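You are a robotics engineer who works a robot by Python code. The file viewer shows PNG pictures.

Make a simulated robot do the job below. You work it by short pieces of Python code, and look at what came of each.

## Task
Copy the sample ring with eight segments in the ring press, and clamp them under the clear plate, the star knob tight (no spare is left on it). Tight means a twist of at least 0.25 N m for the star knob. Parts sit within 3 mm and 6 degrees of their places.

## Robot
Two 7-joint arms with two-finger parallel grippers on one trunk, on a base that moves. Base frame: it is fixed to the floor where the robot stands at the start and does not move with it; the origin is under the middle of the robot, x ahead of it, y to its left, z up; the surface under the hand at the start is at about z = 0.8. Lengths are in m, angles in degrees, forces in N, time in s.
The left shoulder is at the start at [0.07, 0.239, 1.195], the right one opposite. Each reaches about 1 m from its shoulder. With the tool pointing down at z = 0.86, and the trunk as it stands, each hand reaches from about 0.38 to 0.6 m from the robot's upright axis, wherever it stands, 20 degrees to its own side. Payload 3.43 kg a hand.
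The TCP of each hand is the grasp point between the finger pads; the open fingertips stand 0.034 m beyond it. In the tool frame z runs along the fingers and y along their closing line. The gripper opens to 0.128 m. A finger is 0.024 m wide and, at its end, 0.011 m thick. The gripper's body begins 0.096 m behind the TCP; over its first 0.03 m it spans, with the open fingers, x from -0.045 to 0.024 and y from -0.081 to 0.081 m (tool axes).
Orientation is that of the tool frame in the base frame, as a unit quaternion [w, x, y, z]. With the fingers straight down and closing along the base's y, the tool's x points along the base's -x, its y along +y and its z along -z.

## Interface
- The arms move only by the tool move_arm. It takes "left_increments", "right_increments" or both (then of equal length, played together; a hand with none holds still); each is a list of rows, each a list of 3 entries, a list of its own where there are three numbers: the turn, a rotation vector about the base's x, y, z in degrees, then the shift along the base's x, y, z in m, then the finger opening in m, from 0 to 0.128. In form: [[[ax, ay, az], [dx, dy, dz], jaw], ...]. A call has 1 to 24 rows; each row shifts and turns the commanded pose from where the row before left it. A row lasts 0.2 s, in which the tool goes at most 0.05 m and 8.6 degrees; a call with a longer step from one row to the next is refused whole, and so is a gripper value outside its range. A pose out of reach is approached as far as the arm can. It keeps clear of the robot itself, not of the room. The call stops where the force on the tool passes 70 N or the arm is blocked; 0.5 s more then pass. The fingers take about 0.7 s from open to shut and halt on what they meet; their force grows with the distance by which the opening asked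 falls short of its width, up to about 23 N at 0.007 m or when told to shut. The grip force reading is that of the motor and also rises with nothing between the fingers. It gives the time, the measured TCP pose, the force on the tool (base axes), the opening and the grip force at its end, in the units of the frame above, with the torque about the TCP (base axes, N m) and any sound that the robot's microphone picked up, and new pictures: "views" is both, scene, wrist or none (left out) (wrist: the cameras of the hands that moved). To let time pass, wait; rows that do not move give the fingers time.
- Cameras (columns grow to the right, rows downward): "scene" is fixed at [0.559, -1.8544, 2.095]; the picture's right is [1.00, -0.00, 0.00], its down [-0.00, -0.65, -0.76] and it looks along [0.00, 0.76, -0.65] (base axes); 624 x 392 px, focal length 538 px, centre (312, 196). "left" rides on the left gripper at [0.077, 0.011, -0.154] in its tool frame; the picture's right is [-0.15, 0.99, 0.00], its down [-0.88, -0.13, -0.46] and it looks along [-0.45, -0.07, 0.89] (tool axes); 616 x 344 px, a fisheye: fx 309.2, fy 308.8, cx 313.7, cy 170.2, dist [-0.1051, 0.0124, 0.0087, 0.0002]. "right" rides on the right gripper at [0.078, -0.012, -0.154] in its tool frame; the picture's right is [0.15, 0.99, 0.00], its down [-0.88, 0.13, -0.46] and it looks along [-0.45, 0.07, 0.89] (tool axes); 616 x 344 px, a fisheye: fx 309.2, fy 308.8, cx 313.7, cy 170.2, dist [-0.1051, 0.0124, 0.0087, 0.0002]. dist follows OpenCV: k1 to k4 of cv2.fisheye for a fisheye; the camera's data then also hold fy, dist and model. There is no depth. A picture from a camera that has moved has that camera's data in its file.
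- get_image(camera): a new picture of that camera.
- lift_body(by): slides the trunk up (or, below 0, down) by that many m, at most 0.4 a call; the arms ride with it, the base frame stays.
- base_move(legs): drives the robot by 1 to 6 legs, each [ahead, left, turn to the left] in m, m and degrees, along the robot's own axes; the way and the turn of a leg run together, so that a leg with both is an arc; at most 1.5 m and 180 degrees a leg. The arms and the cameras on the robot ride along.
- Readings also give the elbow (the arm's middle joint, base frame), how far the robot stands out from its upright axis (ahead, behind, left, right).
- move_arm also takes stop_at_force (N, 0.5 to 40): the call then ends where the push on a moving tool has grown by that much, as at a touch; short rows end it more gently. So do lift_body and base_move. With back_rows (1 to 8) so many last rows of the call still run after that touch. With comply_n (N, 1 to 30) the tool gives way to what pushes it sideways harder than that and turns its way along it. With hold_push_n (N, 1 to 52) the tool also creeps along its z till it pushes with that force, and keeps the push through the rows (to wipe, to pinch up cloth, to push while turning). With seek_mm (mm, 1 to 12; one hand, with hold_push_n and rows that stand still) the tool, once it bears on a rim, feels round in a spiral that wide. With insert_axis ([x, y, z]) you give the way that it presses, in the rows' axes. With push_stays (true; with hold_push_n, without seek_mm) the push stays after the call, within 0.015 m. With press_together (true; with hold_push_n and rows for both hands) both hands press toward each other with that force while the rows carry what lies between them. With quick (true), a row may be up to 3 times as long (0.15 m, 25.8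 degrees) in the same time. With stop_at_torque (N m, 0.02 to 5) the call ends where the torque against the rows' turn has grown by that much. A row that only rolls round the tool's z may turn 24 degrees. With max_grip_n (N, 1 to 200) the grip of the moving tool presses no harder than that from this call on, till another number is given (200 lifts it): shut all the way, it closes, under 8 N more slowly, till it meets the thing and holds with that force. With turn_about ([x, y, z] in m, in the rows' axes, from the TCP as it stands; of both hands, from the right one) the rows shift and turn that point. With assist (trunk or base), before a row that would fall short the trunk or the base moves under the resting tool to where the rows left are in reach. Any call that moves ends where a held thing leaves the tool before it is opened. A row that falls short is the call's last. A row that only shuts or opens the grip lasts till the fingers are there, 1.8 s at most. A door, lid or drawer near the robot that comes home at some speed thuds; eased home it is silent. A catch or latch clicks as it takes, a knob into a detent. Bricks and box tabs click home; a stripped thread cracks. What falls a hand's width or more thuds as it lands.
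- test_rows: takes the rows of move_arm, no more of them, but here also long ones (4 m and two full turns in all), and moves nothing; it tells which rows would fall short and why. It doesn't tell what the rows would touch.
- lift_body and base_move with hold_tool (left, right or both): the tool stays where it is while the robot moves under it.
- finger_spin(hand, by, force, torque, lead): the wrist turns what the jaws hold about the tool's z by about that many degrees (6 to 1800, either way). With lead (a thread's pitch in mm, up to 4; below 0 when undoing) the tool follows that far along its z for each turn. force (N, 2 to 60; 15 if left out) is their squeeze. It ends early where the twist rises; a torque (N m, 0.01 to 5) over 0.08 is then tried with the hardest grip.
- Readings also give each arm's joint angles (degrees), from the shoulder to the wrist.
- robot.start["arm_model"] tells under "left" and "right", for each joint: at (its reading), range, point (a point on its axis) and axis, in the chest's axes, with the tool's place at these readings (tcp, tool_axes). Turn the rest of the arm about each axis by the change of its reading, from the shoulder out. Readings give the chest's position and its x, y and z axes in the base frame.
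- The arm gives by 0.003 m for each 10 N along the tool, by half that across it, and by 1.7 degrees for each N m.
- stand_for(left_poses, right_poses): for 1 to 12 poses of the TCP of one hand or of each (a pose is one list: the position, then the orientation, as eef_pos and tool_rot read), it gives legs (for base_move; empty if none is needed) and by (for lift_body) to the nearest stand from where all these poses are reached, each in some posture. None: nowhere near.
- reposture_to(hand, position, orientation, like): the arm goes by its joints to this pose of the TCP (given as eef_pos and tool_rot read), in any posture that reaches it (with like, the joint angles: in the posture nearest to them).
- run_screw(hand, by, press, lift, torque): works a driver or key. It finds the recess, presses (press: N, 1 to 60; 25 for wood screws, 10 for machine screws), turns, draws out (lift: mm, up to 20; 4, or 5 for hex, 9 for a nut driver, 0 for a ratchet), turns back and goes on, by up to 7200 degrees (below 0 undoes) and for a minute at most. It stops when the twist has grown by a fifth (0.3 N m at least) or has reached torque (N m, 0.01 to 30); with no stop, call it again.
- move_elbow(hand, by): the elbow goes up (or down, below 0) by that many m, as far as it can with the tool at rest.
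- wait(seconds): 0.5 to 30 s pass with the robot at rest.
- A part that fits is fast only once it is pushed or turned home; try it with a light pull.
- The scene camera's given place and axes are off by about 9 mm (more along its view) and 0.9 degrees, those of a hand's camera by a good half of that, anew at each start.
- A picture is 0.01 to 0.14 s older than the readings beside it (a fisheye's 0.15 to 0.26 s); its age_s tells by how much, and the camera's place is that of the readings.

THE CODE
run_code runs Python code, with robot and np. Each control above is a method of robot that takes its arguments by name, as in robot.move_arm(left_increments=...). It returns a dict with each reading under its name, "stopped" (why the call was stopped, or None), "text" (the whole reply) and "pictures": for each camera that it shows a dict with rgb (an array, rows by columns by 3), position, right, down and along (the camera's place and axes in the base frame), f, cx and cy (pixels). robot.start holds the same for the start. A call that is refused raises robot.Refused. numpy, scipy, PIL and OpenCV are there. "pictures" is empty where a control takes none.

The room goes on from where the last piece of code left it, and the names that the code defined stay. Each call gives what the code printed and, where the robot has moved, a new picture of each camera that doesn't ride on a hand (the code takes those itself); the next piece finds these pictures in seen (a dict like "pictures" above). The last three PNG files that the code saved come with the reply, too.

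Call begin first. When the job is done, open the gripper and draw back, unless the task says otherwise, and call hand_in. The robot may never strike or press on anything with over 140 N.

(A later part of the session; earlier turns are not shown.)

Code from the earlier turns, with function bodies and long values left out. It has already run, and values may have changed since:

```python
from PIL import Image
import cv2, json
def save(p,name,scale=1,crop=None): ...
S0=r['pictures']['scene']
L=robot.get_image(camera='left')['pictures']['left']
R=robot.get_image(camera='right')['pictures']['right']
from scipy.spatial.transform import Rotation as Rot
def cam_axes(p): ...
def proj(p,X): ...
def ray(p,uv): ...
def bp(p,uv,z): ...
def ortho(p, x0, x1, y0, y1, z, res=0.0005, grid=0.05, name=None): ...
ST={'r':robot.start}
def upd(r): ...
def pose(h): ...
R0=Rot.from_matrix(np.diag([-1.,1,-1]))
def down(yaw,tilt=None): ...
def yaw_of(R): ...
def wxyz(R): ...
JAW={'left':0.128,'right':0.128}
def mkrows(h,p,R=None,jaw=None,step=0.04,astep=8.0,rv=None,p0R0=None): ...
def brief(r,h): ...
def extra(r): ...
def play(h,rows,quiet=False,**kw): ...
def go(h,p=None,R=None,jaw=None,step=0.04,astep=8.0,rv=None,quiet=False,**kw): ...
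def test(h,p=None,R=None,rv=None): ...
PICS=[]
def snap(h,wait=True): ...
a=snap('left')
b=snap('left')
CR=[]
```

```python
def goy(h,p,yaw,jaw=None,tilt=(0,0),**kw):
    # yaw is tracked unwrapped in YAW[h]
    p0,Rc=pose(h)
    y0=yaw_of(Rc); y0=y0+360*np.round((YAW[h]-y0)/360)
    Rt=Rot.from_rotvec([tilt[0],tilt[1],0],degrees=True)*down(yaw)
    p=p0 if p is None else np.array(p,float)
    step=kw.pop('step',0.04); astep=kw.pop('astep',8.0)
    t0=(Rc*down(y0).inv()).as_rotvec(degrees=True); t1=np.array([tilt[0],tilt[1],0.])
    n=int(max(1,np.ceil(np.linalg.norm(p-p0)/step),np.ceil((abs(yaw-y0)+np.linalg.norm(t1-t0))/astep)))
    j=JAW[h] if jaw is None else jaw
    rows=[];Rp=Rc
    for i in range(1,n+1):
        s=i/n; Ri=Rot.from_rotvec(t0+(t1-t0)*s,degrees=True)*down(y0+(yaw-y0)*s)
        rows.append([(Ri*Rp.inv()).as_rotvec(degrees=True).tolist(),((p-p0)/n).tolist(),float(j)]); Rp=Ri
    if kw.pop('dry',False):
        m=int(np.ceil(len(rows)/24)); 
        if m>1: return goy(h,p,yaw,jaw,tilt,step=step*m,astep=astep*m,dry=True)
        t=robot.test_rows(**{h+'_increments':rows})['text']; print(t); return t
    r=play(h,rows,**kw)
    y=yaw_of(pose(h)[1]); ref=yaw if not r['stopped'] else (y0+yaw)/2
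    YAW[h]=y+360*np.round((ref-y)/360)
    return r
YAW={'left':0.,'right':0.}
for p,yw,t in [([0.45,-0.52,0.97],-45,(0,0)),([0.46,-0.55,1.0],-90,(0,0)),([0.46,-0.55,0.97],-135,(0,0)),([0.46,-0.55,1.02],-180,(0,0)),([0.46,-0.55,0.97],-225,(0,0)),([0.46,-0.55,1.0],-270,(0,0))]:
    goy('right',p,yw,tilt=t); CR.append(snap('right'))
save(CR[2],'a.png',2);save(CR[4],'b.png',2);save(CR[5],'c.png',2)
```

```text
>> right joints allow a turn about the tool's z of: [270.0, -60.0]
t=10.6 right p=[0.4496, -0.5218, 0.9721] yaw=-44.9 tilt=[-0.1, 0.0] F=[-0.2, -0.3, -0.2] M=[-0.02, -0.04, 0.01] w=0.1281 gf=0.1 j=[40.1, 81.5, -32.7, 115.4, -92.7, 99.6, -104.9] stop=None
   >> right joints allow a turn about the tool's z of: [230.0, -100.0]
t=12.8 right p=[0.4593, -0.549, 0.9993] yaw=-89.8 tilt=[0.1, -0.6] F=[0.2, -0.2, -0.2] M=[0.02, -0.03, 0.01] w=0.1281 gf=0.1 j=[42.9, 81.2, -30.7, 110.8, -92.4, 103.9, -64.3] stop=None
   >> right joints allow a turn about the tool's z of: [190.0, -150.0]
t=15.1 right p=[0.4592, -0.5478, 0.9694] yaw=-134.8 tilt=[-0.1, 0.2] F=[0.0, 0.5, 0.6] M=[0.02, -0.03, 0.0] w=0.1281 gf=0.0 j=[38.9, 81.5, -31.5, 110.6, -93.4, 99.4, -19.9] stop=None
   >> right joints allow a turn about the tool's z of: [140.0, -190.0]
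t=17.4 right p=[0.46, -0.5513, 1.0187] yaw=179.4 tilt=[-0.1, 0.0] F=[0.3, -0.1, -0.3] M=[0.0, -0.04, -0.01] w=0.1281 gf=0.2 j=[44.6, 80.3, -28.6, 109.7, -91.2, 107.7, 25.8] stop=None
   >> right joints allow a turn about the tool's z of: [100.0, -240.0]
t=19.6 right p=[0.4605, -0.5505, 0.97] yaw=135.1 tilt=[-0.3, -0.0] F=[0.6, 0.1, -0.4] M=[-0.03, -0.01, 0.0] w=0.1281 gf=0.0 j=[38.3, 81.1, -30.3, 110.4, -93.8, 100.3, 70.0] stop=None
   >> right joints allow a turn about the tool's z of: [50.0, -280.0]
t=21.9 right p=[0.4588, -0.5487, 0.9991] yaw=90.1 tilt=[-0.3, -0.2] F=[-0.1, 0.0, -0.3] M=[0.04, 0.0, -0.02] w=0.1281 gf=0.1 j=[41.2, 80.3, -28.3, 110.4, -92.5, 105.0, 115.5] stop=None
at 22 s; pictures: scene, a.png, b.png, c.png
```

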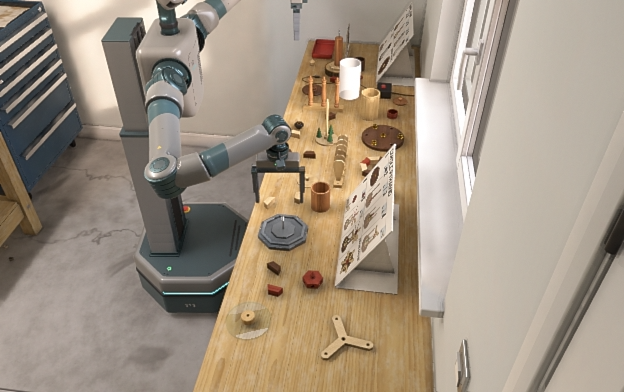

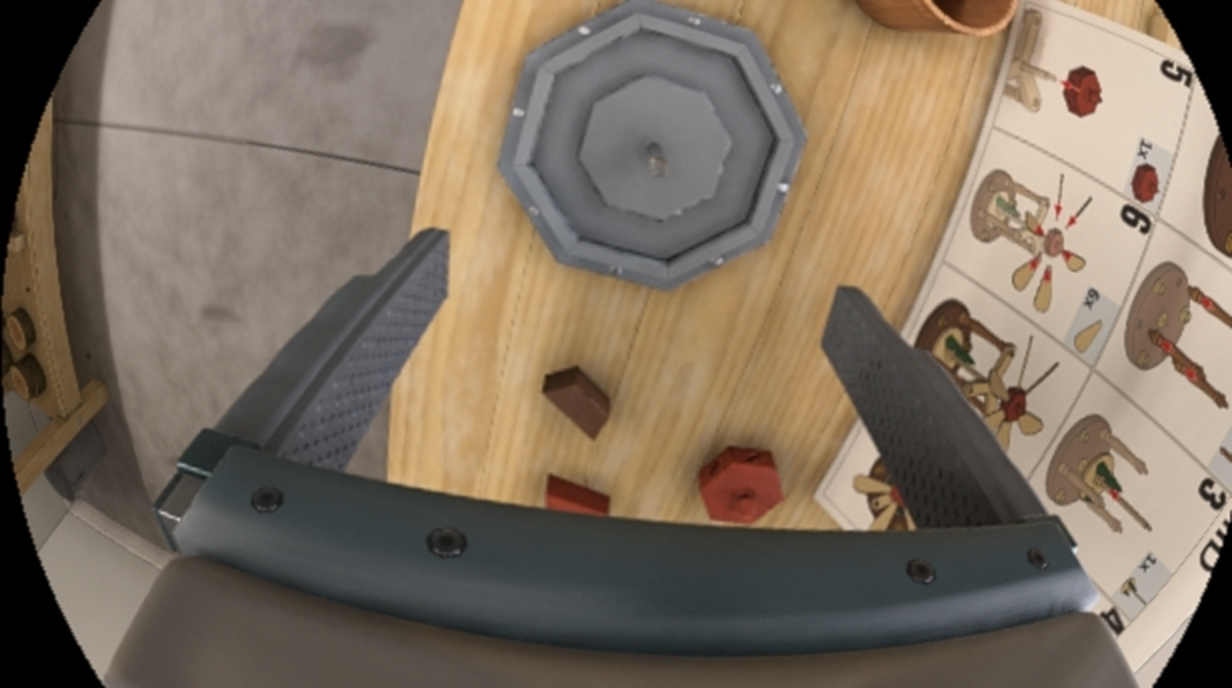

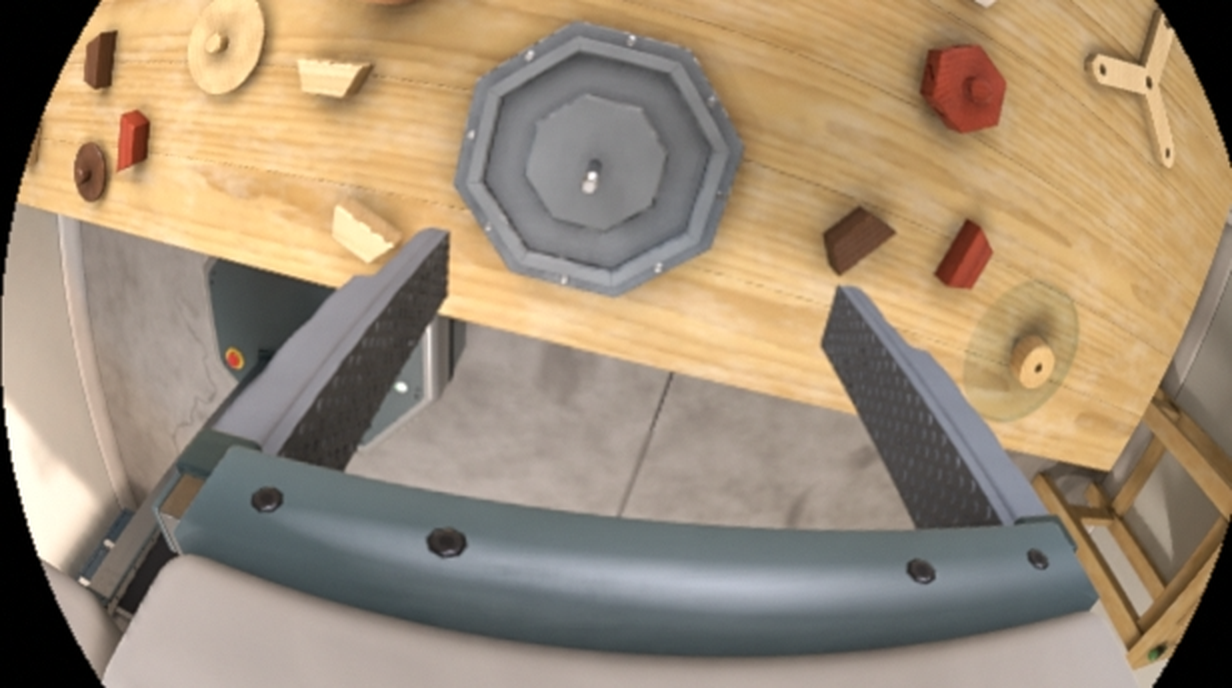

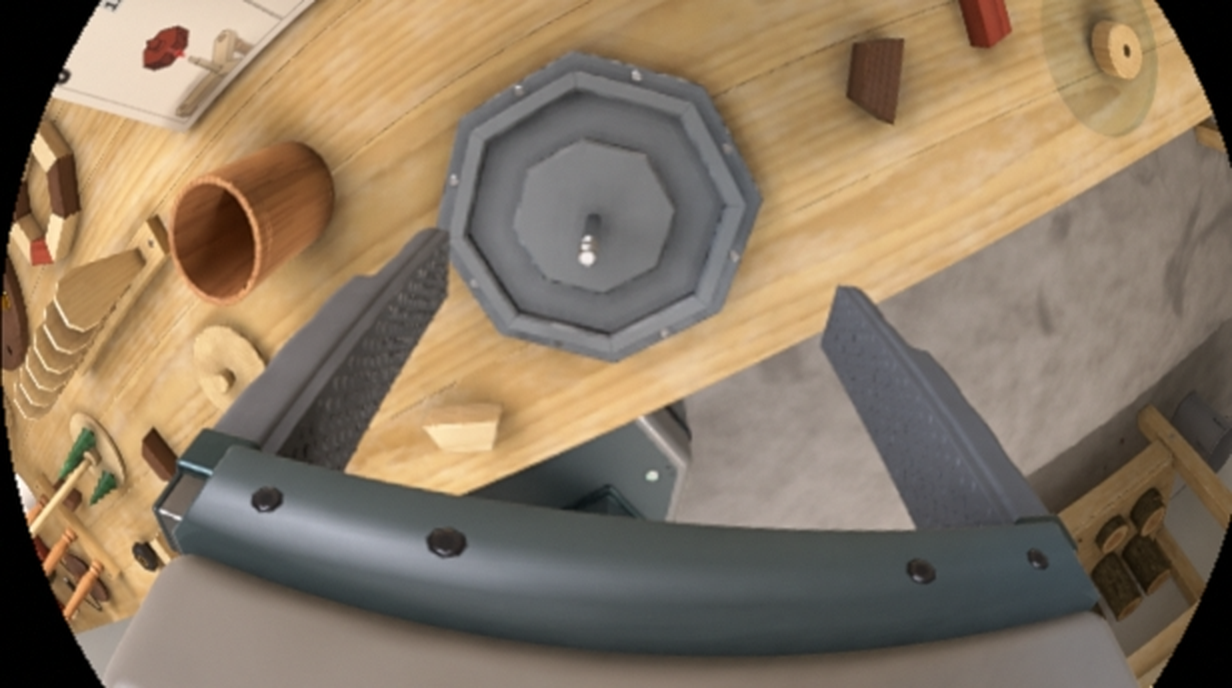

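```python
for p,yw,t in [([0.46,-0.55,0.99],-240,(15,0)),([0.47,-0.55,0.99],-180,(0,-15)),([0.46,-0.58,0.99],-120,(-15,0)),([0.44,-0.55,0.97],-60,(0,12)),([0.44,-0.62,0.96],-20,(0,0)),([0.42,-0.72,0.98],-20,(0,0))]:
    goy('right',p,yw,tilt=t); CR.append(snap('right'))
for p in CR:
    Rm=p['R'].as_matrix()
    print(np.round(Rm.T@(p['position']-p['tcp']),4), np.round(cam_axes(p)@Rm,4).tolist())
save(CR[-1],'a.png',2)
```

```text
>> right joints allow a turn about the tool's z of: [90.0, -250.0]
t=24.2 right p=[0.4588, -0.5505, 0.9911] yaw=119.0 tilt=[0.1, 14.8] F=[0.5, -0.3, 0.1] M=[0.01, 0.0, 0.01] w=0.1281 gf=0.0 j=[34.7, 84.6, -26.6, 102.2, -78.3, 94.6, 76.5] stop=None
   >> right joints allow a turn about the tool's z of: [140.0, -190.0]
t=27.5 right p=[0.4709, -0.5505, 0.9886] yaw=-179.9 tilt=[14.7, -0.2] F=[0.1, -0.7, 1.4] M=[0.0, 0.03, -0.02] w=0.1281 gf=0.1 j=[30.1, 93.2, -28.4, 117.7, -93.6, 77.0, 26.8] stop=None
   >> right joints allow a turn about the tool's z of: [200.0, -140.0]
t=30.7 right p=[0.4595, -0.58, 0.9907] yaw=-119.2 tilt=[0.1, -14.8] F=[0.1, 0.4, -0.3] M=[0.01, 0.01, 0.01] w=0.1281 gf=0.0 j=[44.1, 79.5, -33.5, 114.2, -106.3, 110.1, -33.3] stop=None
   >> right joints allow a turn about the tool's z of: [260.0, -70.0]
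t=33.8 right p=[0.4395, -0.5483, 0.9682] yaw=-59.1 tilt=[-12.3, 0.1] F=[-0.9, 0.0, 0.7] M=[0.02, 0.0, 0.01] w=0.1281 gf=0.0 j=[50.0, 77.8, -41.2, 105.7, -89.8, 112.2, -94.6] stop=None
   >> right joints allow a turn about the tool's z of: [310.0, -20.0]
t=36.3 right p=[0.442, -0.6224, 0.962] yaw=-20.0 tilt=[-0.1, 0.2] F=[0.7, 0.4, -0.6] M=[0.01, 0.01, -0.01] w=0.1281 gf=0.0 j=[42.7, 90.1, -41.6, 103.4, -89.5, 90.8, -146.7] stop=None
   >> right joints allow a turn about the tool's z of: [330.0, 0.0]
t=38.1 right p=[0.4195, -0.7193, 0.9805] yaw=-20.0 tilt=[0.0, 0.0] F=[0.8, 0.7, 0.1] M=[-0.03, -0.04, 0.03] w=0.1281 gf=0.1 j=[41.6, 94.4, -41.7, 89.9, -86.7, 89.8, -163.0] stop=None
[ 0.0787 -0.0117 -0.1543] [[0.1457, 0.9893, 0.0007], [-0.8799, 0.1299, -0.4571], [-0.4523, 0.066, 0.8895]]
[ 0.0789 -0.0124 -0.1514] [[0.1486, 0.989, 0.0012], [-0.8797, 0.1328, -0.4566], [-0.4516, 0.0668, 0.8897]]
[ 0.0772 -0.0128 -0.1526] [[0.1465, 0.9893, -0.0003], [-0.8812, 0.1304, -0.4543], [-0.4495, 0.0668, 0.8907]]
[ 0.0769 -0.0114 -0.1522] [[0.1455, 0.9893, -0.0001], [-0.88, 0.1293, -0.4568], [-0.4519, 0.0666, 0.8896]]
[ 0.0765 -0.0122 -0.1544] [[0.1492, 0.9888, 0.0015], [-0.8805, 0.1336, -0.4547], [-0.4499, 0.0665, 0.8906]]
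[ 0.0771 -0.0123 -0.1534] [[0.1452, 0.9893, -0.0009], [-0.8817, 0.1289, -0.4538], [-0.4489, 0.0667, 0.8912]]
[ 0.077  -0.0117 -0.1529] [[0.1457, 0.9893, -0.0017], [-0.8808, 0.129, -0.4556], [-0.4505, 0.068, 0.8902]]
[ 0.079  -0.0106 -0.1531] [[0.1463, 0.9892, 0.0013], [-0.8806, 0.1308, -0.4555], [-0.4507, 0.0654, 0.8902]]
[ 0.0774 -0.0115 -0.1539] [[0.1446, 0.9895, 0.0002], [-0.8801, 0.1288, -0.457], [-0.4522, 0.0659, 0.8895]]
[ 0.0776 -0.0116 -0.1539] [[0.1494, 0.9888, 0.0008], [-0.8801, 0.1334, -0.4555], [-0.4506, 0.0673, 0.8901]]
[ 0.0766 -0.0128 -0.1528] [[0.1454, 0.9894, 0.0016], [-0.8802, 0.1301, -0.4564], [-0.4517, 0.0649, 0.8897]]
[ 0.0797 -0.0125 -0.1532] [[0.1455, 0.9894, 0.003], [-0.8809, 0.1309, -0.4548], [-0.4504, 0.0635, 0.8906]]
[ 0.0791 -0.0117 -0.153 ] [[0.1469, 0.9892, -0.0002], [-0.8814, 0.1307, -0.4539], [-0.449, 0.067, 0.891]]
at 39 s; pictures: scene, a.png
```

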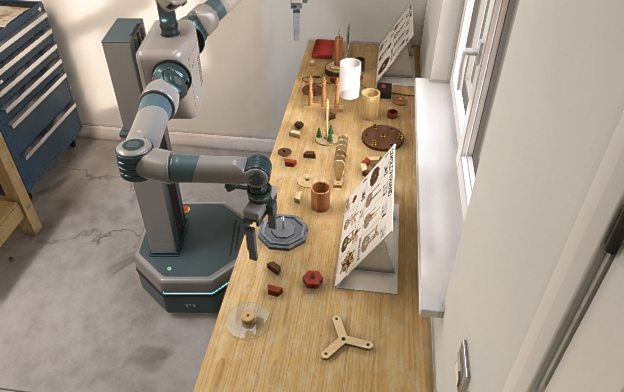

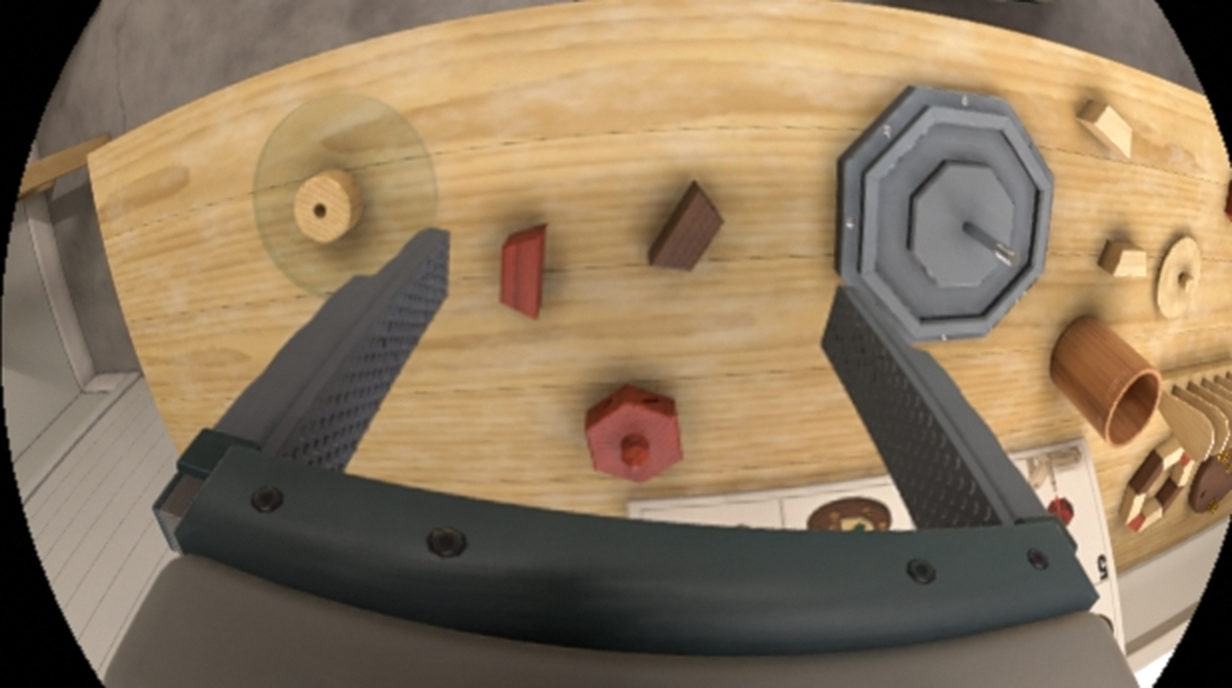

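```python
from scipy.optimize import least_squares
def rays_c(p,uv):
    uv=np.asarray(uv,float).reshape(-1,2)
    a=(uv[:,0]-p['cx'])/p['f']; b=(uv[:,1]-p['cy'])/p['fy']; td=np.hypot(a,b); k=p['dist']; th=td.copy()
    for i in range(15):
        f=th*(1+k[0]*th**2+k[1]*th**4+k[2]*th**6+k[3]*th**8)-td
        df=1+3*k[0]*th**2+5*k[1]*th**4+7*k[2]*th**6+9*k[3]*th**8
        th-=f/df
    s=np.sin(th)/np.maximum(td,1e-9); return np.stack([a*s,b*s,np.cos(th)],1)
def gmask(h):
    m=np.full((344,616),255,np.uint8)
    if h=='right':
        poly=np.array([(0,540),(150,490),(170,430),(340,270),(430,215),(460,225),(460,310),(360,470),(640,505),(905,520),(810,345),(835,275),(870,280),(945,345),(1030,510),(1080,505),(1110,600),(1232,600),(1232,688),(0,688)])/2
    else:
        poly=np.array([(0,688),(150,640),(175,540),(325,350),(420,275),(445,285),(455,350),(365,560),(640,555),(960,490),(830,290),(830,220),(870,220),(960,280),(1080,440),(1130,440),(1175,540),(1232,600),(1232,688)])/2
    cv2.fillPoly(m,[poly.astype(np.int32)],0)
    yy,xx=np.mgrid[:344,:616]; m[np.hypot(xx-313.7,yy-170.2)>290]=0
    return m
def orth_grid(x0,x1,y0,y1,z,res):
    xs=np.arange(x1,x0,-res); ys=np.arange(y1,y0,-res)
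    X,Y=np.meshgrid(xs,ys,indexing='ij'); return np.stack([X,Y,np.full_like(X,z)],-1)
def lk_matches(pa,pb,box,z,res=0.0007,half=20,search=14,thr=0.8):
    G=orth_grid(*box,z,res); out=[]
    ims=[];ms=[]
    for p in (pa,pb):
        uv=proj(p,G).astype(np.float32)
        g=cv2.cvtColor(p['rgb'],cv2.COLOR_RGB2GRAY).astype(np.float32)
        im=cv2.remap(g,uv[...,0],uv[...,1],cv2.INTER_CUBIC)
        col=cv2.remap(p['rgb'],uv[...,0],uv[...,1],cv2.INTER_LINEAR).astype(np.float32)
        m=cv2.remap(gmask(p['hand']),uv[...,0],uv[...,1],cv2.INTER_NEAREST)>0
        dist=np.linalg.norm(G[...,:2]-p['position'][:2],axis=-1); m&=dist<1.2*(p['position'][2]-z)
        im=cv2.GaussianBlur(im,(0,0),1.0); im=im-cv2.GaussianBlur(im,(0,0),6)
        wood=(col[...,0]>1.25*col[...,2])&(col[...,1]>0.72*col[...,0])&(col[...,0]>110)
        wood=cv2.medianBlur(wood.astype(np.uint8),5)>0
        ims.append(im); ms.append(m&wood)
    ok=cv2.erode((ms[0]&ms[1]).astype(np.uint8),np.ones((2*half+9,2*half+9),np.uint8),borderValue=0)>0
    H,W=ok.shape; s=half+search
    for i in range(s,H-s,half):
        for j in range(s,W-s,half):
            if not ok[i,j]: continue
            T=ims[0][i-half:i+half+1,j-half:j+half+1]
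            c=cv2.matchTemplate(ims[1][i-s:i+s+1,j-s:j+s+1],T,cv2.TM_CCOEFF_NORMED)
            _,mx,_,(u,v)=cv2.minMaxLoc(c)
            if mx<thr or min(u,v)<1 or max(u,v)>2*search-1: continue
            n=c[v-1:v+2,u-1:u+2].astype(float)
            g=np.array([(n[2,1]-n[0,1])/2,(n[1,2]-n[1,0])/2]); Hs=np.array([[n[2,1]+n[0,1]-2*n[1,1],(n[2,2]+n[0,0]-n[0,2]-n[2,0])/4],[0,n[1,2]+n[1,0]-2*n[1,1]]]); Hs[1,0]=Hs[0,1]
            ev,V=np.linalg.eigh(-Hs)
            if ev[0]<0.004: continue
            d=-np.linalg.solve(Hs,g)
            if np.abs(d).max()>1.5: continue
            Xa=G[i,j]; Xb=Xa-np.array([(v-search+d[0])*res,(u-search+d[1])*res,0])
            Wm=V@np.diag(np.sqrt(np.minimum(ev,0.1)/0.1))@V.T
            out.append((proj(pa,Xa),proj(pb,Xb),Wm))
    return out
CAL={'right':np.zeros(6),'left':np.zeros(6)}
def corr(p,c=None):
    c=CAL[p['hand']] if c is None else c
    A=cam_axes(p).T; U,_,Vt=np.linalg.svd(A); A=U@Vt
    q=dict(p); q['position']=np.array(p['position'])+A@c[:3]; A2=A@Rot.from_rotvec(c[3:]).as_matrix()
    q['right'],q['down'],q['along']=A2.T; return q
def collect(P,box,z,**kw):
    M=[]
    Q=[corr(p) for p in P]
    for a in range(len(P)):
        for b in range(a+1,len(P)):
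            m=lk_matches(Q[a],Q[b],box,z,**kw)
            if m: M.append((a,b,rays_c(P[a],[x[0] for x in m]),rays_c(P[b],[x[1] for x in m]),np.array([x[2] for x in m])))
    return M
def hit(q,rc,z):
    d=rc@cam_axes(q); o=q['position']; return o+d*((z-o[2])/d[:,2])[:,None]
def fitcal(P,M,z0,c0,per=False,sp=0.0007,sr=0.0025):
    n=len(P)
    def f(x):
        Q=[corr(p,x[:6]+(x[7+6*i:13+6*i] if per else 0)) for i,p in enumerate(P)]; r=[]
        for a,b,ra,rb,Wm in M:
            d=(hit(Q[a],ra,x[6])-hit(Q[b],rb,x[6]))[:,:2]
            r.append(np.einsum('nij,nj->ni',Wm,d).ravel()/0.0005)
        r.append(x[:3]/0.005); r.append(x[3:6]/0.01)
        if per: r.append((x[7:].reshape(n,6)/np.array([sp]*3+[sr]*3)).ravel()*3)
        return np.concatenate(r)
    x0=np.r_[c0,z0,np.zeros(6*n if per else 0)]
    s=least_squares(f,x0,loss='soft_l1',x_scale=0.001)
    print('cal mm',np.round(s.x[:3]*1000,2),'deg',np.round(np.degrees(s.x[3:6]),3),'z',round(s.x[6],4),'median res mm',np.median(np.abs(s.fun))*0.5,len(s.fun))
    return s.x
import time; t=time.time()
BOX=(0.28,0.68,-0.95,-0.25)
M=collect(CR,BOX,0.81,thr=0.7); print(sum(len(m[2]) for m in M),time.time()-t)
x=fitcal(CR,M,0.81,np.zeros(6))
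CAL['right']=x[:6]; ZT=x[6]
M=collect(CR,BOX,ZT,thr=0.75,search=6); print(sum(len(m[2]) for m in M),time.time()-t)
x=fitcal(CR,M,ZT,CAL['right']); CAL['right']=x[:6]; ZT=x[6]
xp=fitcal(CR,M,ZT,CAL['right'],per=True); print(np.round(xp[7:].reshape(-1,6)*np.array([1000]*3+[57.3]*3),2))
```

```text
3767 28.178574562072754
cal mm [-4.8   3.62  2.98] deg [0.099 0.114 0.075] z 0.8014 median res mm 0.34076958875784974 7540
6709 56.9557888507843
cal mm [-5.14  2.73  2.74] deg [-0.024  0.14   0.089] z 0.8004 median res mm 0.3084054002385972 13424
cal mm [-4.98  2.54  3.05] deg [-0.096  0.158  0.005] z 0.802 median res mm 0.05511088374116366 13502
[[-0.28  0.    0.53  0.09 -0.02 -0.01]
 [-0.32  0.66 -0.8  -0.01 -0.03  0.04]
 [ 0.04  0.22 -0.19 -0.01 -0.    0.03]
 [ 0.04  0.1  -0.46 -0.01 -0.04  0.07]
 [ 0.58  0.1   0.1  -0.03  0.02  0.09]
 [ 0.25 -0.01  0.63 -0.04 -0.02 -0.01]
 [-0.02 -1.01 -0.55  0.02  0.02 -0.09]
 [-0.33  0.02  0.19  0.02 -0.01 -0.03]
 [-0.3  -0.02  0.32  0.05  0.03 -0.08]
 [-0.33 -0.46  0.62 -0.    0.    0.1 ]
 [ 0.52 -0.28 -0.54  0.02  0.06 -0.06]
 [ 0.94 -0.2   0.13 -0.05  0.06  0.03]
 [ 0.06  0.54 -0.25 -0.02 -0.08 -0.07]]
at 39 s; pictures: none, as the robot has not moved
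```

```python
CAL['right']=xp[:6].copy(); ZT=0.8015
QR=[corr(p,xp[:6]+xp[7+6*i:13+6*i]) for i,p in enumerate(CR)]
def tile(ims,n,name):
    h=max(i.shape[0] for i in ims); w=max(i.shape[1] for i in ims)
    rows=int(np.ceil(len(ims)/n)); T=np.zeros((rows*h,n*w,3),np.uint8)
    for k,i in enumerate(ims): T[(k//n)*h:(k//n)*h+i.shape[0],(k%n)*w:(k%n)*w+i.shape[1]]=i
    Image.fromarray(T).save(name)
tile([ortho(QR[i],0.36,0.56,-0.635,-0.435,0.815,0.0003,0.02) for i in (1,3,5,11)],2,'a.png')
save(CR[11],'b.png',7,(405,30,545,180))
save(CR[12],'c.png',7,(405,30,545,180))
```

```text
at 39 s; pictures: a.png, b.png, c.png
```

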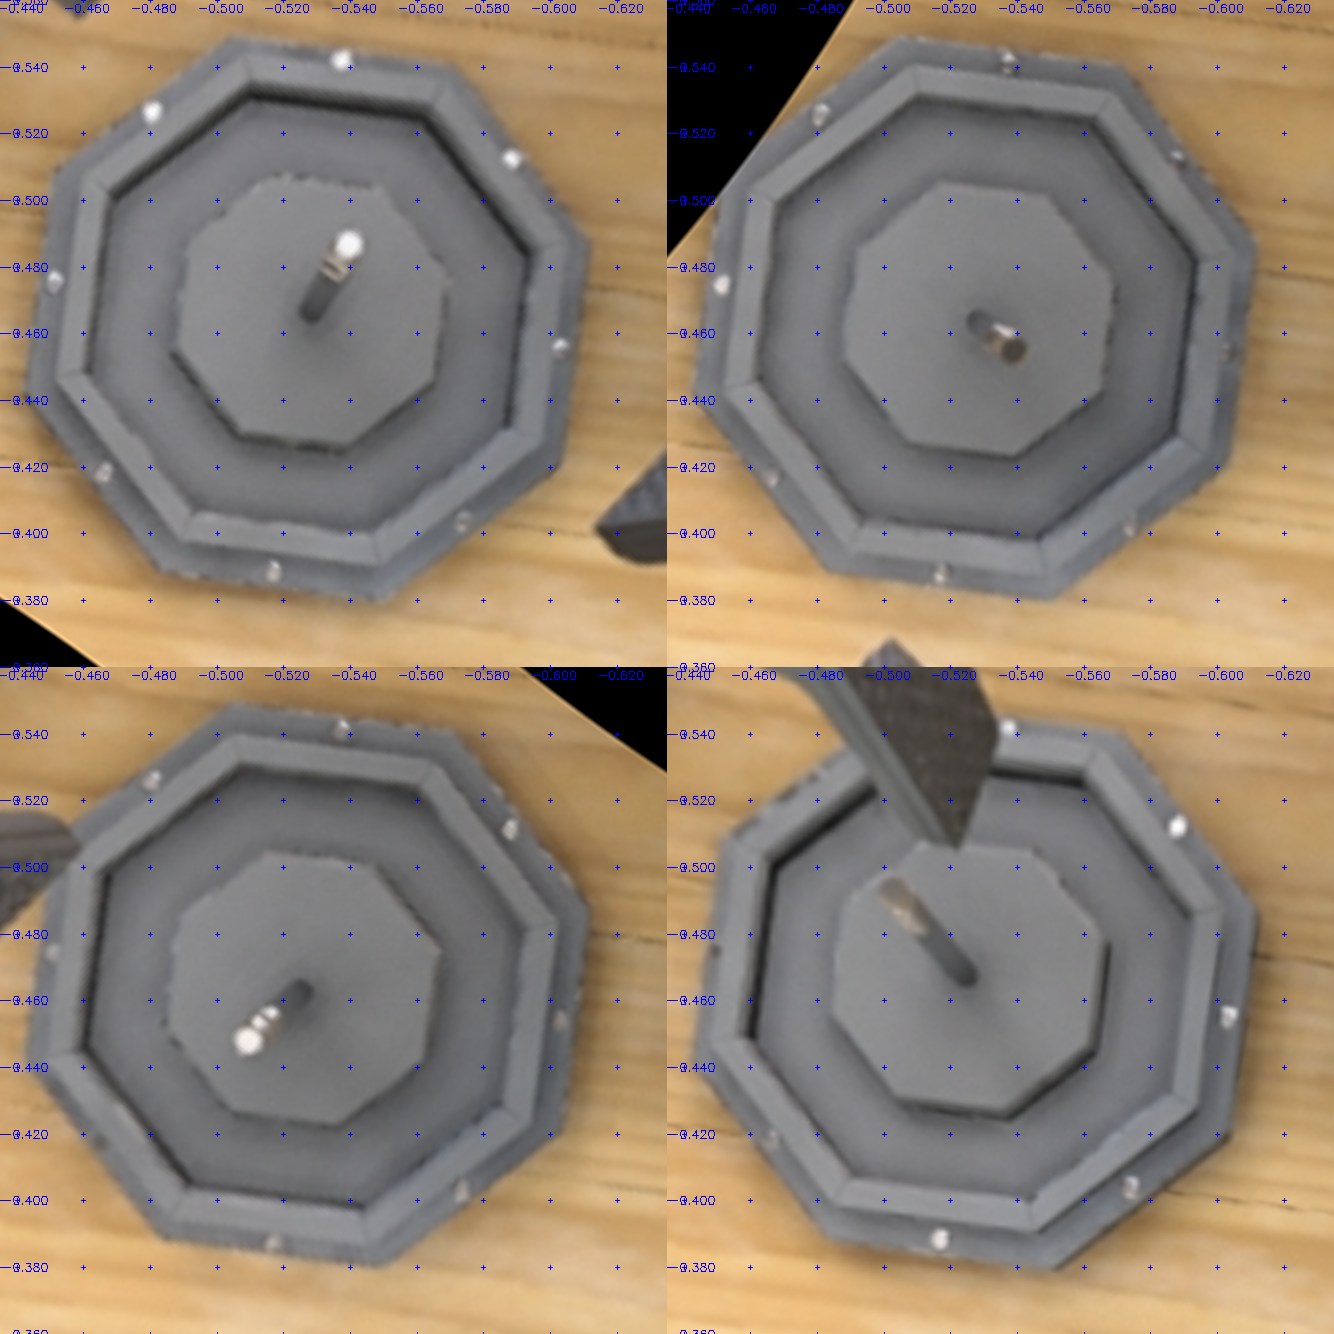

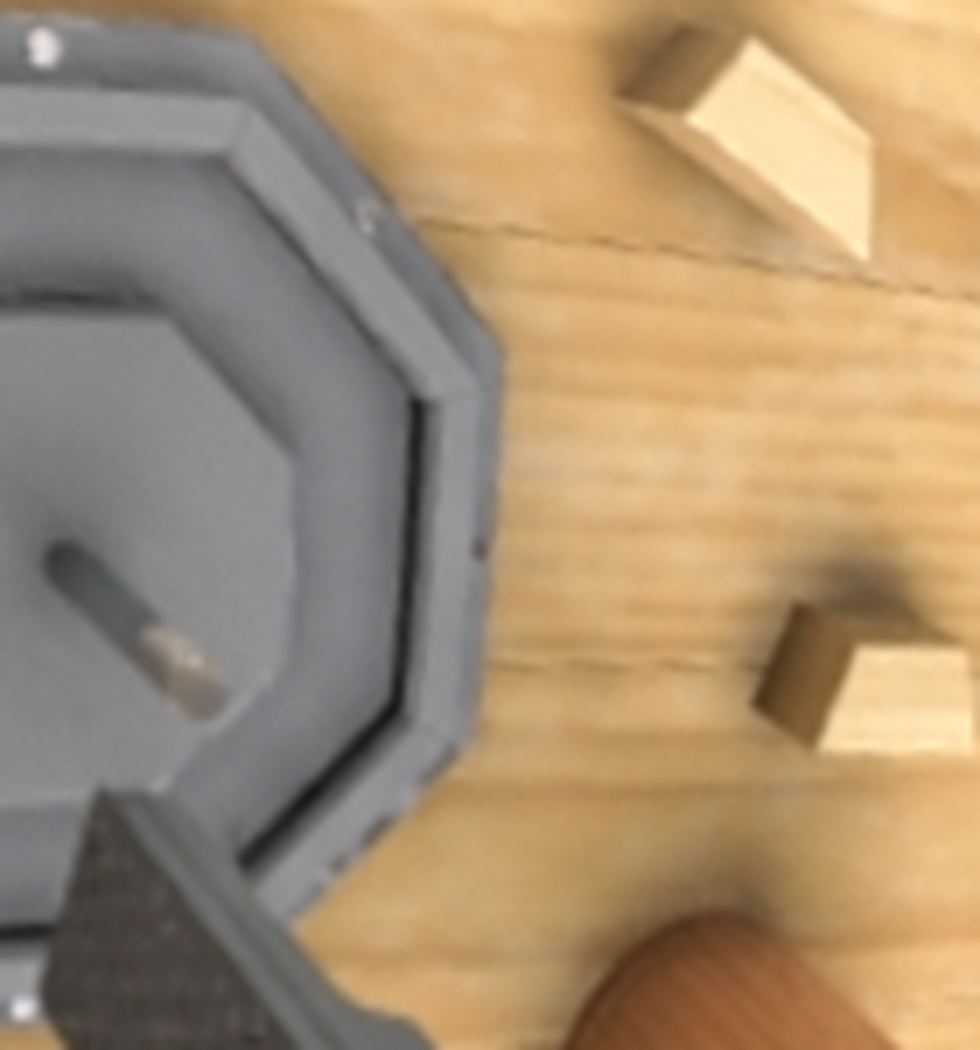

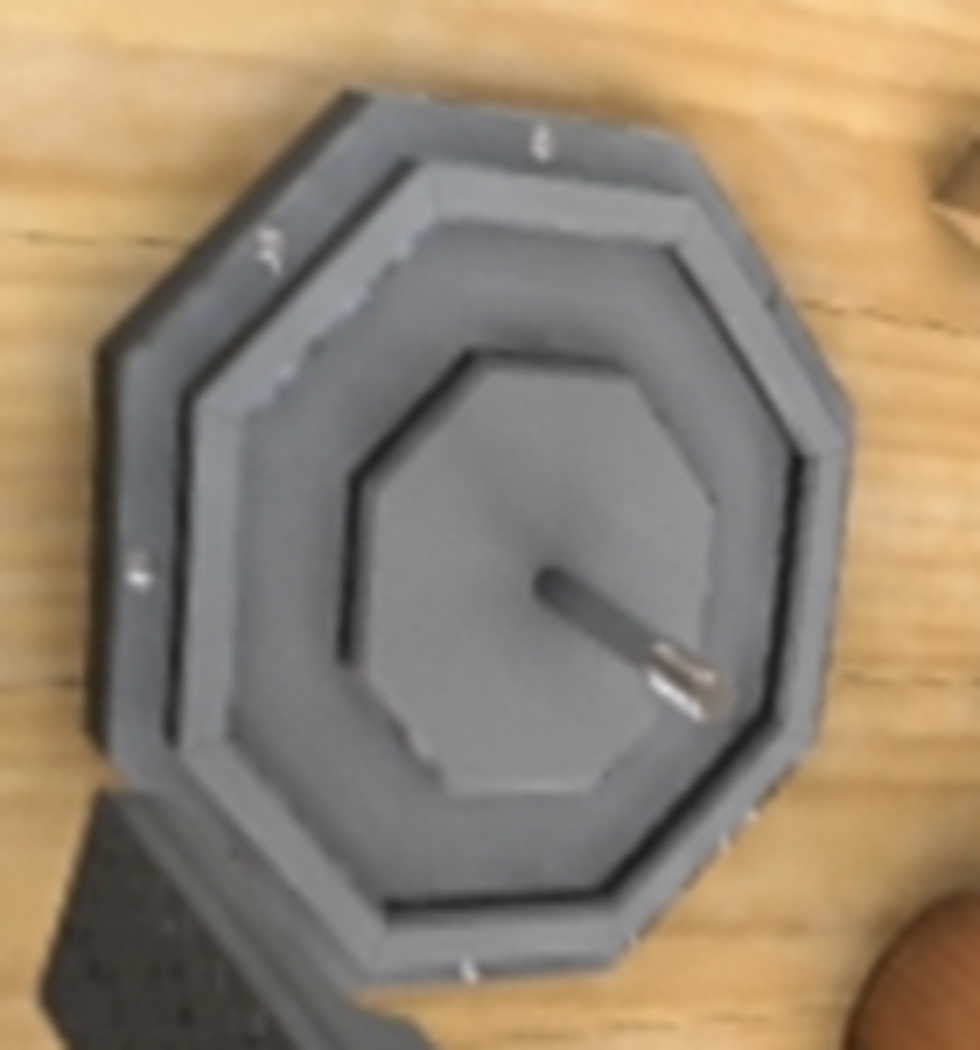

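```python
from scipy.ndimage import map_coordinates
def prep(q):
    if 'lab' not in q:
        q['lab']=cv2.GaussianBlur(q['rgb'].astype(np.float32),(0,0),0.5); q['mask']=gmask(q['hand'])
    return q
def edge_search(q,uv,nrm,rng):
    prep(q); s=np.arange(-rng-0.75,rng+0.76,0.25)
    P=uv[:,None,:]+s[None,:,None]*nrm[:,None,:]
    tan=np.stack([-nrm[:,1],nrm[:,0]],1)
    v=0
    for o in (-1,0,1):
        Pp=P+o*tan[:,None,:]
        v=v+np.stack([map_coordinates(q['lab'][...,c],[Pp[...,1],Pp[...,0]],order=1) for c in range(3)],-1)/3
    g=np.linalg.norm(v[:,4:]-v[:,:-4],axis=-1); s2=s[2:-2]
    k=g.argmax(1); ok=(k>0)&(k<len(s2)-1); k=np.clip(k,1,len(s2)-2); i=np.arange(len(k))
    a,b,c=g[i,k-1],g[i,k],g[i,k+1]; d=0.5*(a-c)/np.minimum(a-2*b+c,-1e-6)
    ui=np.clip(np.round(uv).astype(int),[0,0],[615,343])
    ok&=(q['mask'][ui[:,1],ui[:,0]]>0)&(uv[:,0]>3)&(uv[:,1]>3)&(uv[:,0]<612)&(uv[:,1]<340)
    return s2[k]+0.25*d,b,ok
def fit_edges(Q,model,x0,rngs=(3,2,1.5,1.2),gmin=8,prior=None,ns=8,verbose=True):
    # model(x,q)-> list of (A,B) edges
    x=np.array(x0,float); ts=np.linspace(0.15,0.85,ns)
    def pts(x,q,sel=None):
        E=np.array(model(x,q)[0]); return (E[:,0,None,:]*(1-ts)[None,:,None]+E[:,1,None,:]*ts[None,:,None]).reshape(-1,3),np.repeat(E[:,1]-E[:,0],ns,0)
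    for rng in rngs:
        D=[]
        for q in Q:
            X,T=pts(x,q); vis=np.repeat(np.array(model(x,q)[1]),ns); uv=proj(q,X); t=proj(q,X+T*0.01)-uv; t/=np.linalg.norm(t,axis=1)[:,None]+1e-12; n=np.stack([-t[:,1],t[:,0]],1)
            s,g,ok=edge_search(q,uv,n,rng); ok&=(g>gmin)&vis
            D.append((q,uv+s[:,None]*n,n,ok,np.minimum(g/30,1)))
        def f(x):
            r=[(((proj(q,pts(x,q)[0])-tg)*n).sum(1)*w)[ok] for q,tg,n,ok,w in D]
            if prior is not None: r.append(prior(x))
            return np.concatenate(r)
        s=least_squares(f,x,loss='cauchy',f_scale=0.3,x_scale='jac'); x=s.x
    if verbose: print('fit',np.round(x,4).tolist(),'n',len(s.fun),'med px',round(float(np.median(np.abs(s.fun))),2))
    return x
def octa(cx,cy,th,a,z):
    an=np.radians(th+22.5+45*np.arange(9)); r=a/np.cos(np.pi/8)
    V=np.stack([cx+r*np.cos(an),cy+r*np.sin(an),np.full(9,z)],1); return [(V[i],V[i+1]) for i in range(8)]
def facing(cx,cy,th,a,q):
    an=np.radians(th+45+45*np.arange(8)); n=np.stack([np.cos(an),np.sin(an)],1)
    return n@(q['position'][:2]-np.array([cx,cy]))-a
def pm(x,q):
    cx,cy,th=x[:3]; E=[];V=[]
    for a,z,sg in ((x[3],x[4],1),(x[5],x[6],1),(x[7],x[6],-1),(x[8],x[9],1)):
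        E+=octa(cx,cy,th,a,z); fc=facing(cx,cy,th,a,q)*sg
        V+=list((fc<0)|(fc>0.09))
    for a,sg in ((x[7],-1),(x[8],1)):
        E+=octa(cx,cy,th,a,x[10]); V+=list(facing(cx,cy,th,a,q)*sg>0.09)
    return E,V
def draw(q,E,crop,sc,V=None,col=(0,255,0)):
    im=np.array(Image.fromarray(q['rgb']).crop(crop).resize(((crop[2]-crop[0])*sc,(crop[3]-crop[1])*sc),Image.BICUBIC))
    for k,(A,B) in enumerate(E):
        if V is not None and not V[k]: continue
        uv=proj(q,np.linspace(A,B,6)); uv=(uv-np.array(crop[:2])+0.5)*sc-0.5
        cv2.polylines(im,[np.round(uv*16).astype(np.int32)],False,col,1,cv2.LINE_AA,4)
    return im
def cropat(q,X,h):
    u=np.round(proj(q,np.array(X))).astype(int); return (u[0]-h,u[1]-h,u[0]+h,u[1]+h)
PX=fit_edges(QR,pm,[0.465,-0.527,-7.5,0.081,0.813,0.072,0.822,0.064,0.039,0.820,0.813])
tile([draw(QR[i],pm(PX,QR[i])[0],cropat(QR[i],[0.465,-0.527,0.815],85),4,pm(PX,QR[i])[1]) for i in (1,3,11,12)],2,'a.png')
```

```text
fit [0.4649, -0.5272, -7.5219, 0.0817, 0.815, 0.0717, 0.8224, 0.0626, 0.0377, 0.8231, 0.8219] n 2527 med px 0.17
at 39 s; pictures: a.png
```

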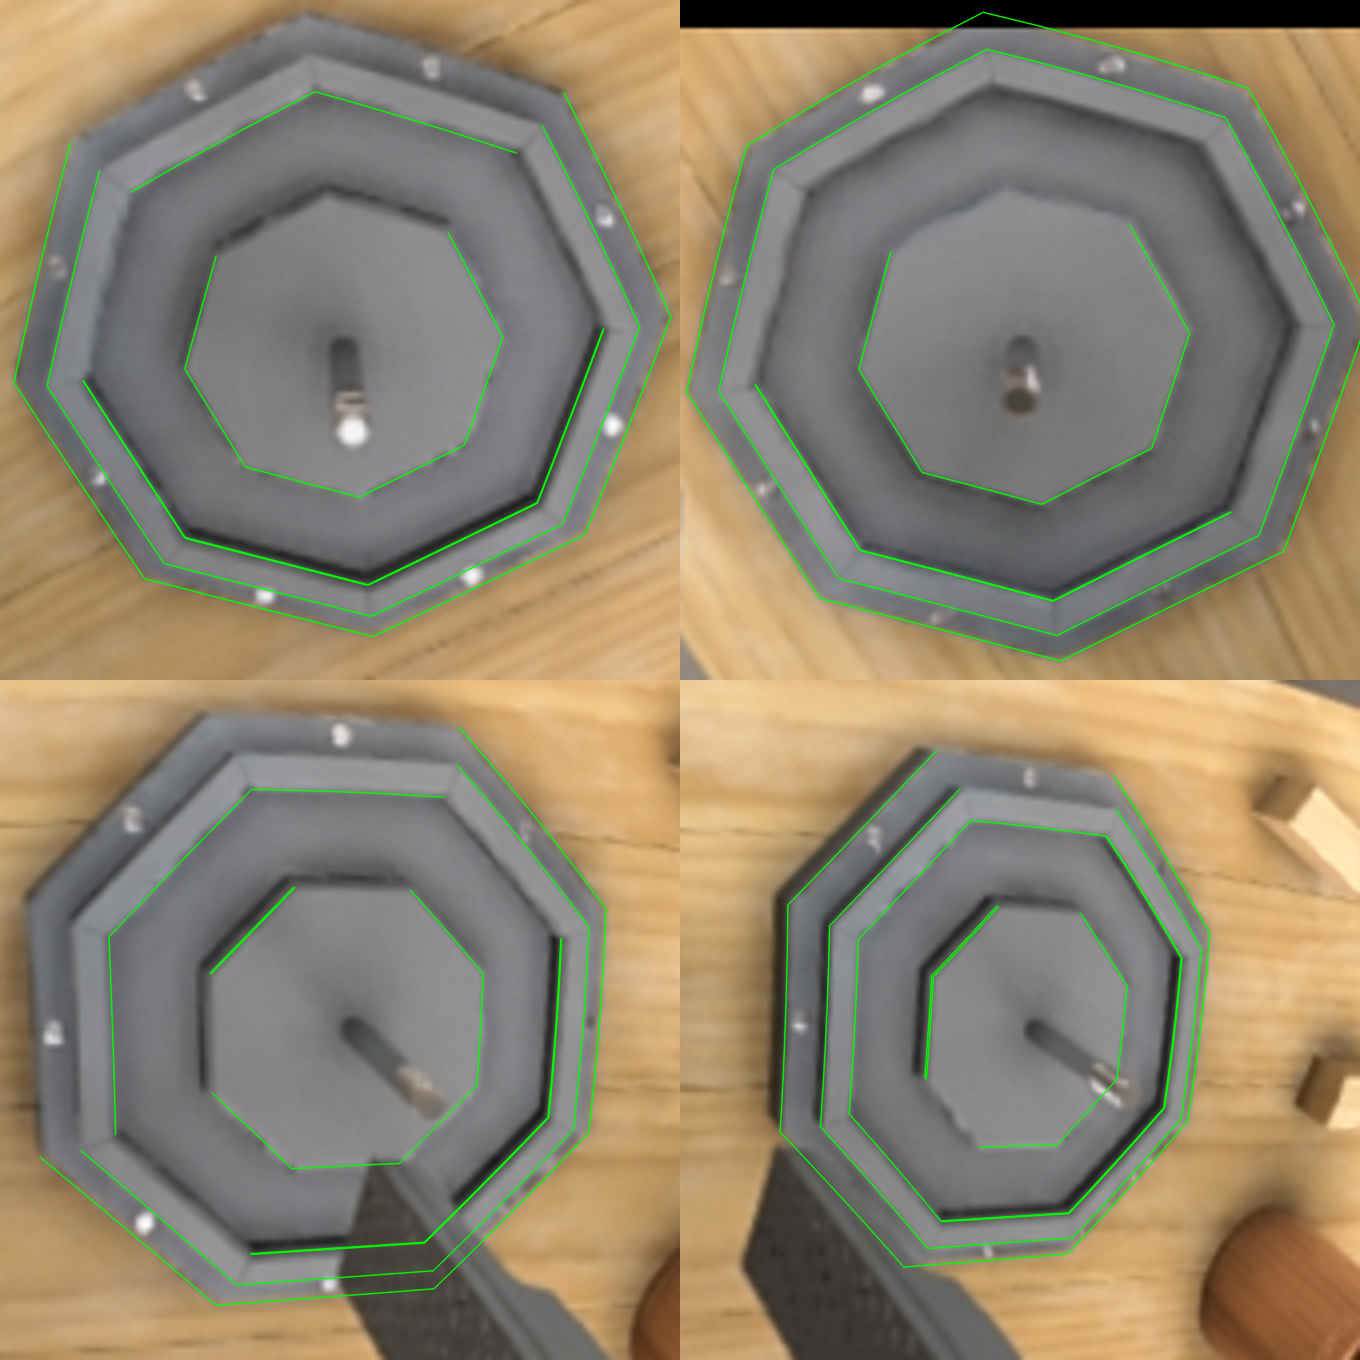

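```python
def tri(obs):
    A=np.zeros((3,3)); b=np.zeros(3)
    for q,uv in obs:
        d=ray(q,uv); Pm=np.eye(3)-np.outer(d,d); A+=Pm; b+=Pm@q['position']
    X=np.linalg.solve(A,b); print('tri',np.round(X,4),[np.round(proj(q,X)-uv,1).tolist() for q,uv in obs]); return X
def frm(q,X,h,sc,px):
    c=cropat(q,X,h); return (c[0]+(px[0]+0.5)/sc-0.5,c[1]+(px[1]+0.5)/sc-0.5)
C_=[0.465,-0.527,0.815]
ROD=tri([(QR[1],frm(QR[1],C_,85,4,(352,431))),(QR[3],frm(QR[3],C_,85,4,(1018-680,401))),(QR[11],frm(QR[11],C_,85,4,(432,1106-680))),(QR[5],(587/2-0.25,257/2-0.25)),(QR[0],(618/2-0.25,220/2-0.25))])
tile([ortho(QR[12],0.30,0.52,-0.98,-0.65,0.826,0.0004,0.02),ortho(QR[11],0.30,0.52,-0.98,-0.65,0.826,0.0004,0.02),ortho(QR[0],0.36,0.58,-0.48,-0.15,0.826,0.0004,0.02),ortho(QR[6],0.36,0.58,-0.48,-0.15,0.826,0.0004,0.02)],2,'a.png')
```

```text
tri [ 0.4645 -0.5271  0.8814] [[-0.1, -0.2], [-0.1, -0.3], [0.1, -0.0], [-0.1, 0.2], [-0.5, 0.1]]
at 39 s; pictures: a.png
```

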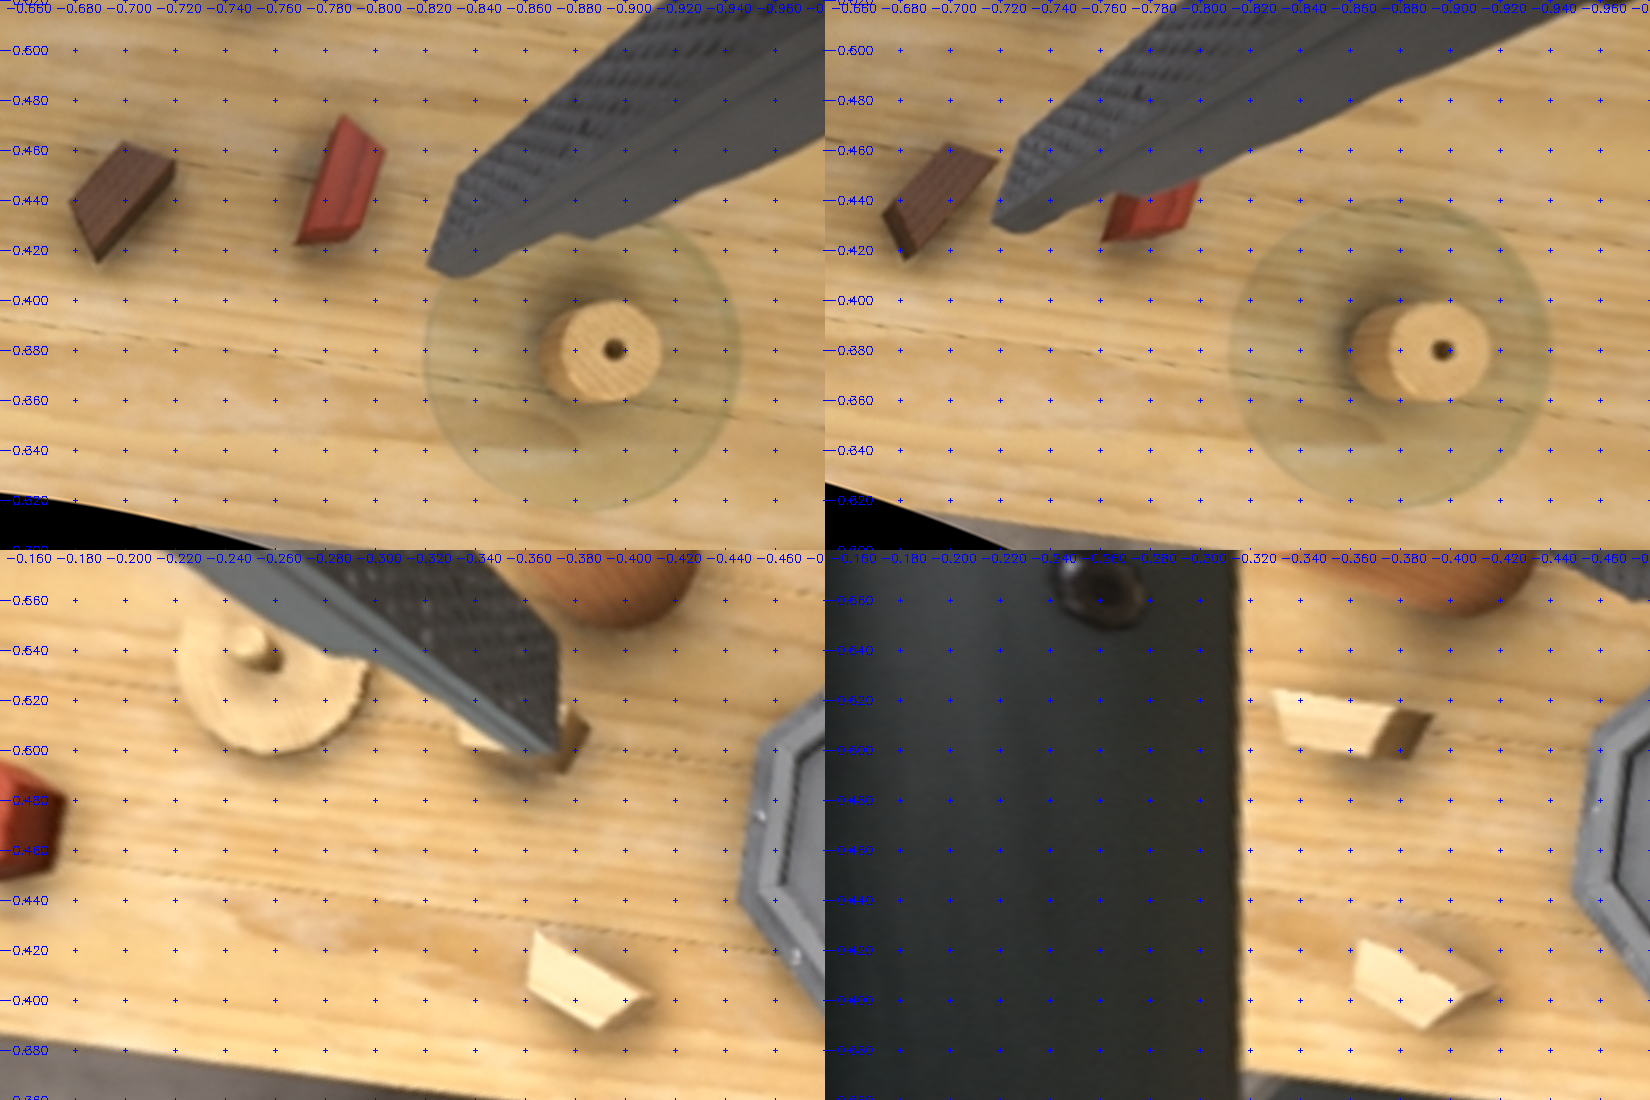

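```python
def segV(x,y,phi,Lo,Li,w,z):
    n=np.array([np.cos(np.radians(phi)),np.sin(np.radians(phi)),0]); t=np.array([-n[1],n[0],0]); c=np.array([x,y,z])
    return np.array([c+n*w/2-t*Lo/2,c+n*w/2+t*Lo/2,c-n*w/2+t*Li/2,c-n*w/2-t*Li/2])
def segE(x,y,phi,Lo,Li,w,z,zb,q,bottom=True):
    T=segV(x,y,phi,Lo,Li,w,z); B=segV(x,y,phi,Lo,Li,w,zb); E=[];V=[]; fs=[]
    for i in range(4):
        a,b=T[i],T[(i+1)%4]; d=b-a; n=np.array([d[1],-d[0],0]); n/=np.linalg.norm(n)
        v=q['position']-(a+b)/2; fc=n@v/np.linalg.norm(v); fs.append(fc)
        E.append((a,b)); V.append(fc<0.0 or fc>0.15)
        E.append((B[i],B[(i+1)%4])); V.append(bottom and fc>0.2)
    for i in range(4):
        E.append((T[i],B[i])); V.append(bottom and max(fs[i],fs[i-1])>0.25)
    return E,V
def near(Q,xy,d=0.28):
    out=[]
    for q in Q:
        prep(q); u=np.round(proj(q,np.array([xy[0],xy[1],0.82]))).astype(int)
        if np.linalg.norm(q['position'][:2]-np.array(xy[:2]))<d and 20<u[0]<596 and 20<u[1]<324 and q['mask'][u[1]-18:u[1]+18,u[0]-18:u[0]+18].min()>0: out.append(q)
    return out
SEG={}
def fitfull(Q,g,ztop=0.822):
    Qn=near(Q,g); m=lambda x,q: segE(*x,ZT,q)
    x=fit_edges(Qn,m,[g[0],g[1],g[2],0.051,0.033,0.022,ztop],ns=5)
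    return x,[draw(q,m(x,q)[0],cropat(q,[x[0],x[1],0.815],38),4,m(x,q)[1]) for q in Qn[:5]]
ims=[]
for k,g in dict(DA=(0.441,-0.699,-133),RA=(0.448,-0.789,70),LA=(0.407,-0.381,-29),LB=(0.511,-0.353,-7)).items():
    SEG[k],i=fitfull(QR,g); ims+=i+[np.zeros_like(i[0])]*(5-len(i))
tile(ims,5,'a.png')
```

```text
fit [0.4451, -0.6964, -131.4108, 0.0497, 0.032, 0.021, 0.8248] n 233 med px 0.15
fit [0.4482, -0.7899, 72.5767, 0.0501, 0.0314, 0.0208, 0.8249] n 85 med px 0.13
fit [0.4056, -0.3791, -30.5394, 0.0501, 0.0323, 0.0209, 0.8246] n 111 med px 0.16
fit [0.5104, -0.3515, -7.9546, 0.0493, 0.0322, 0.0208, 0.8253] n 126 med px 0.18
at 39 s; pictures: a.png
```

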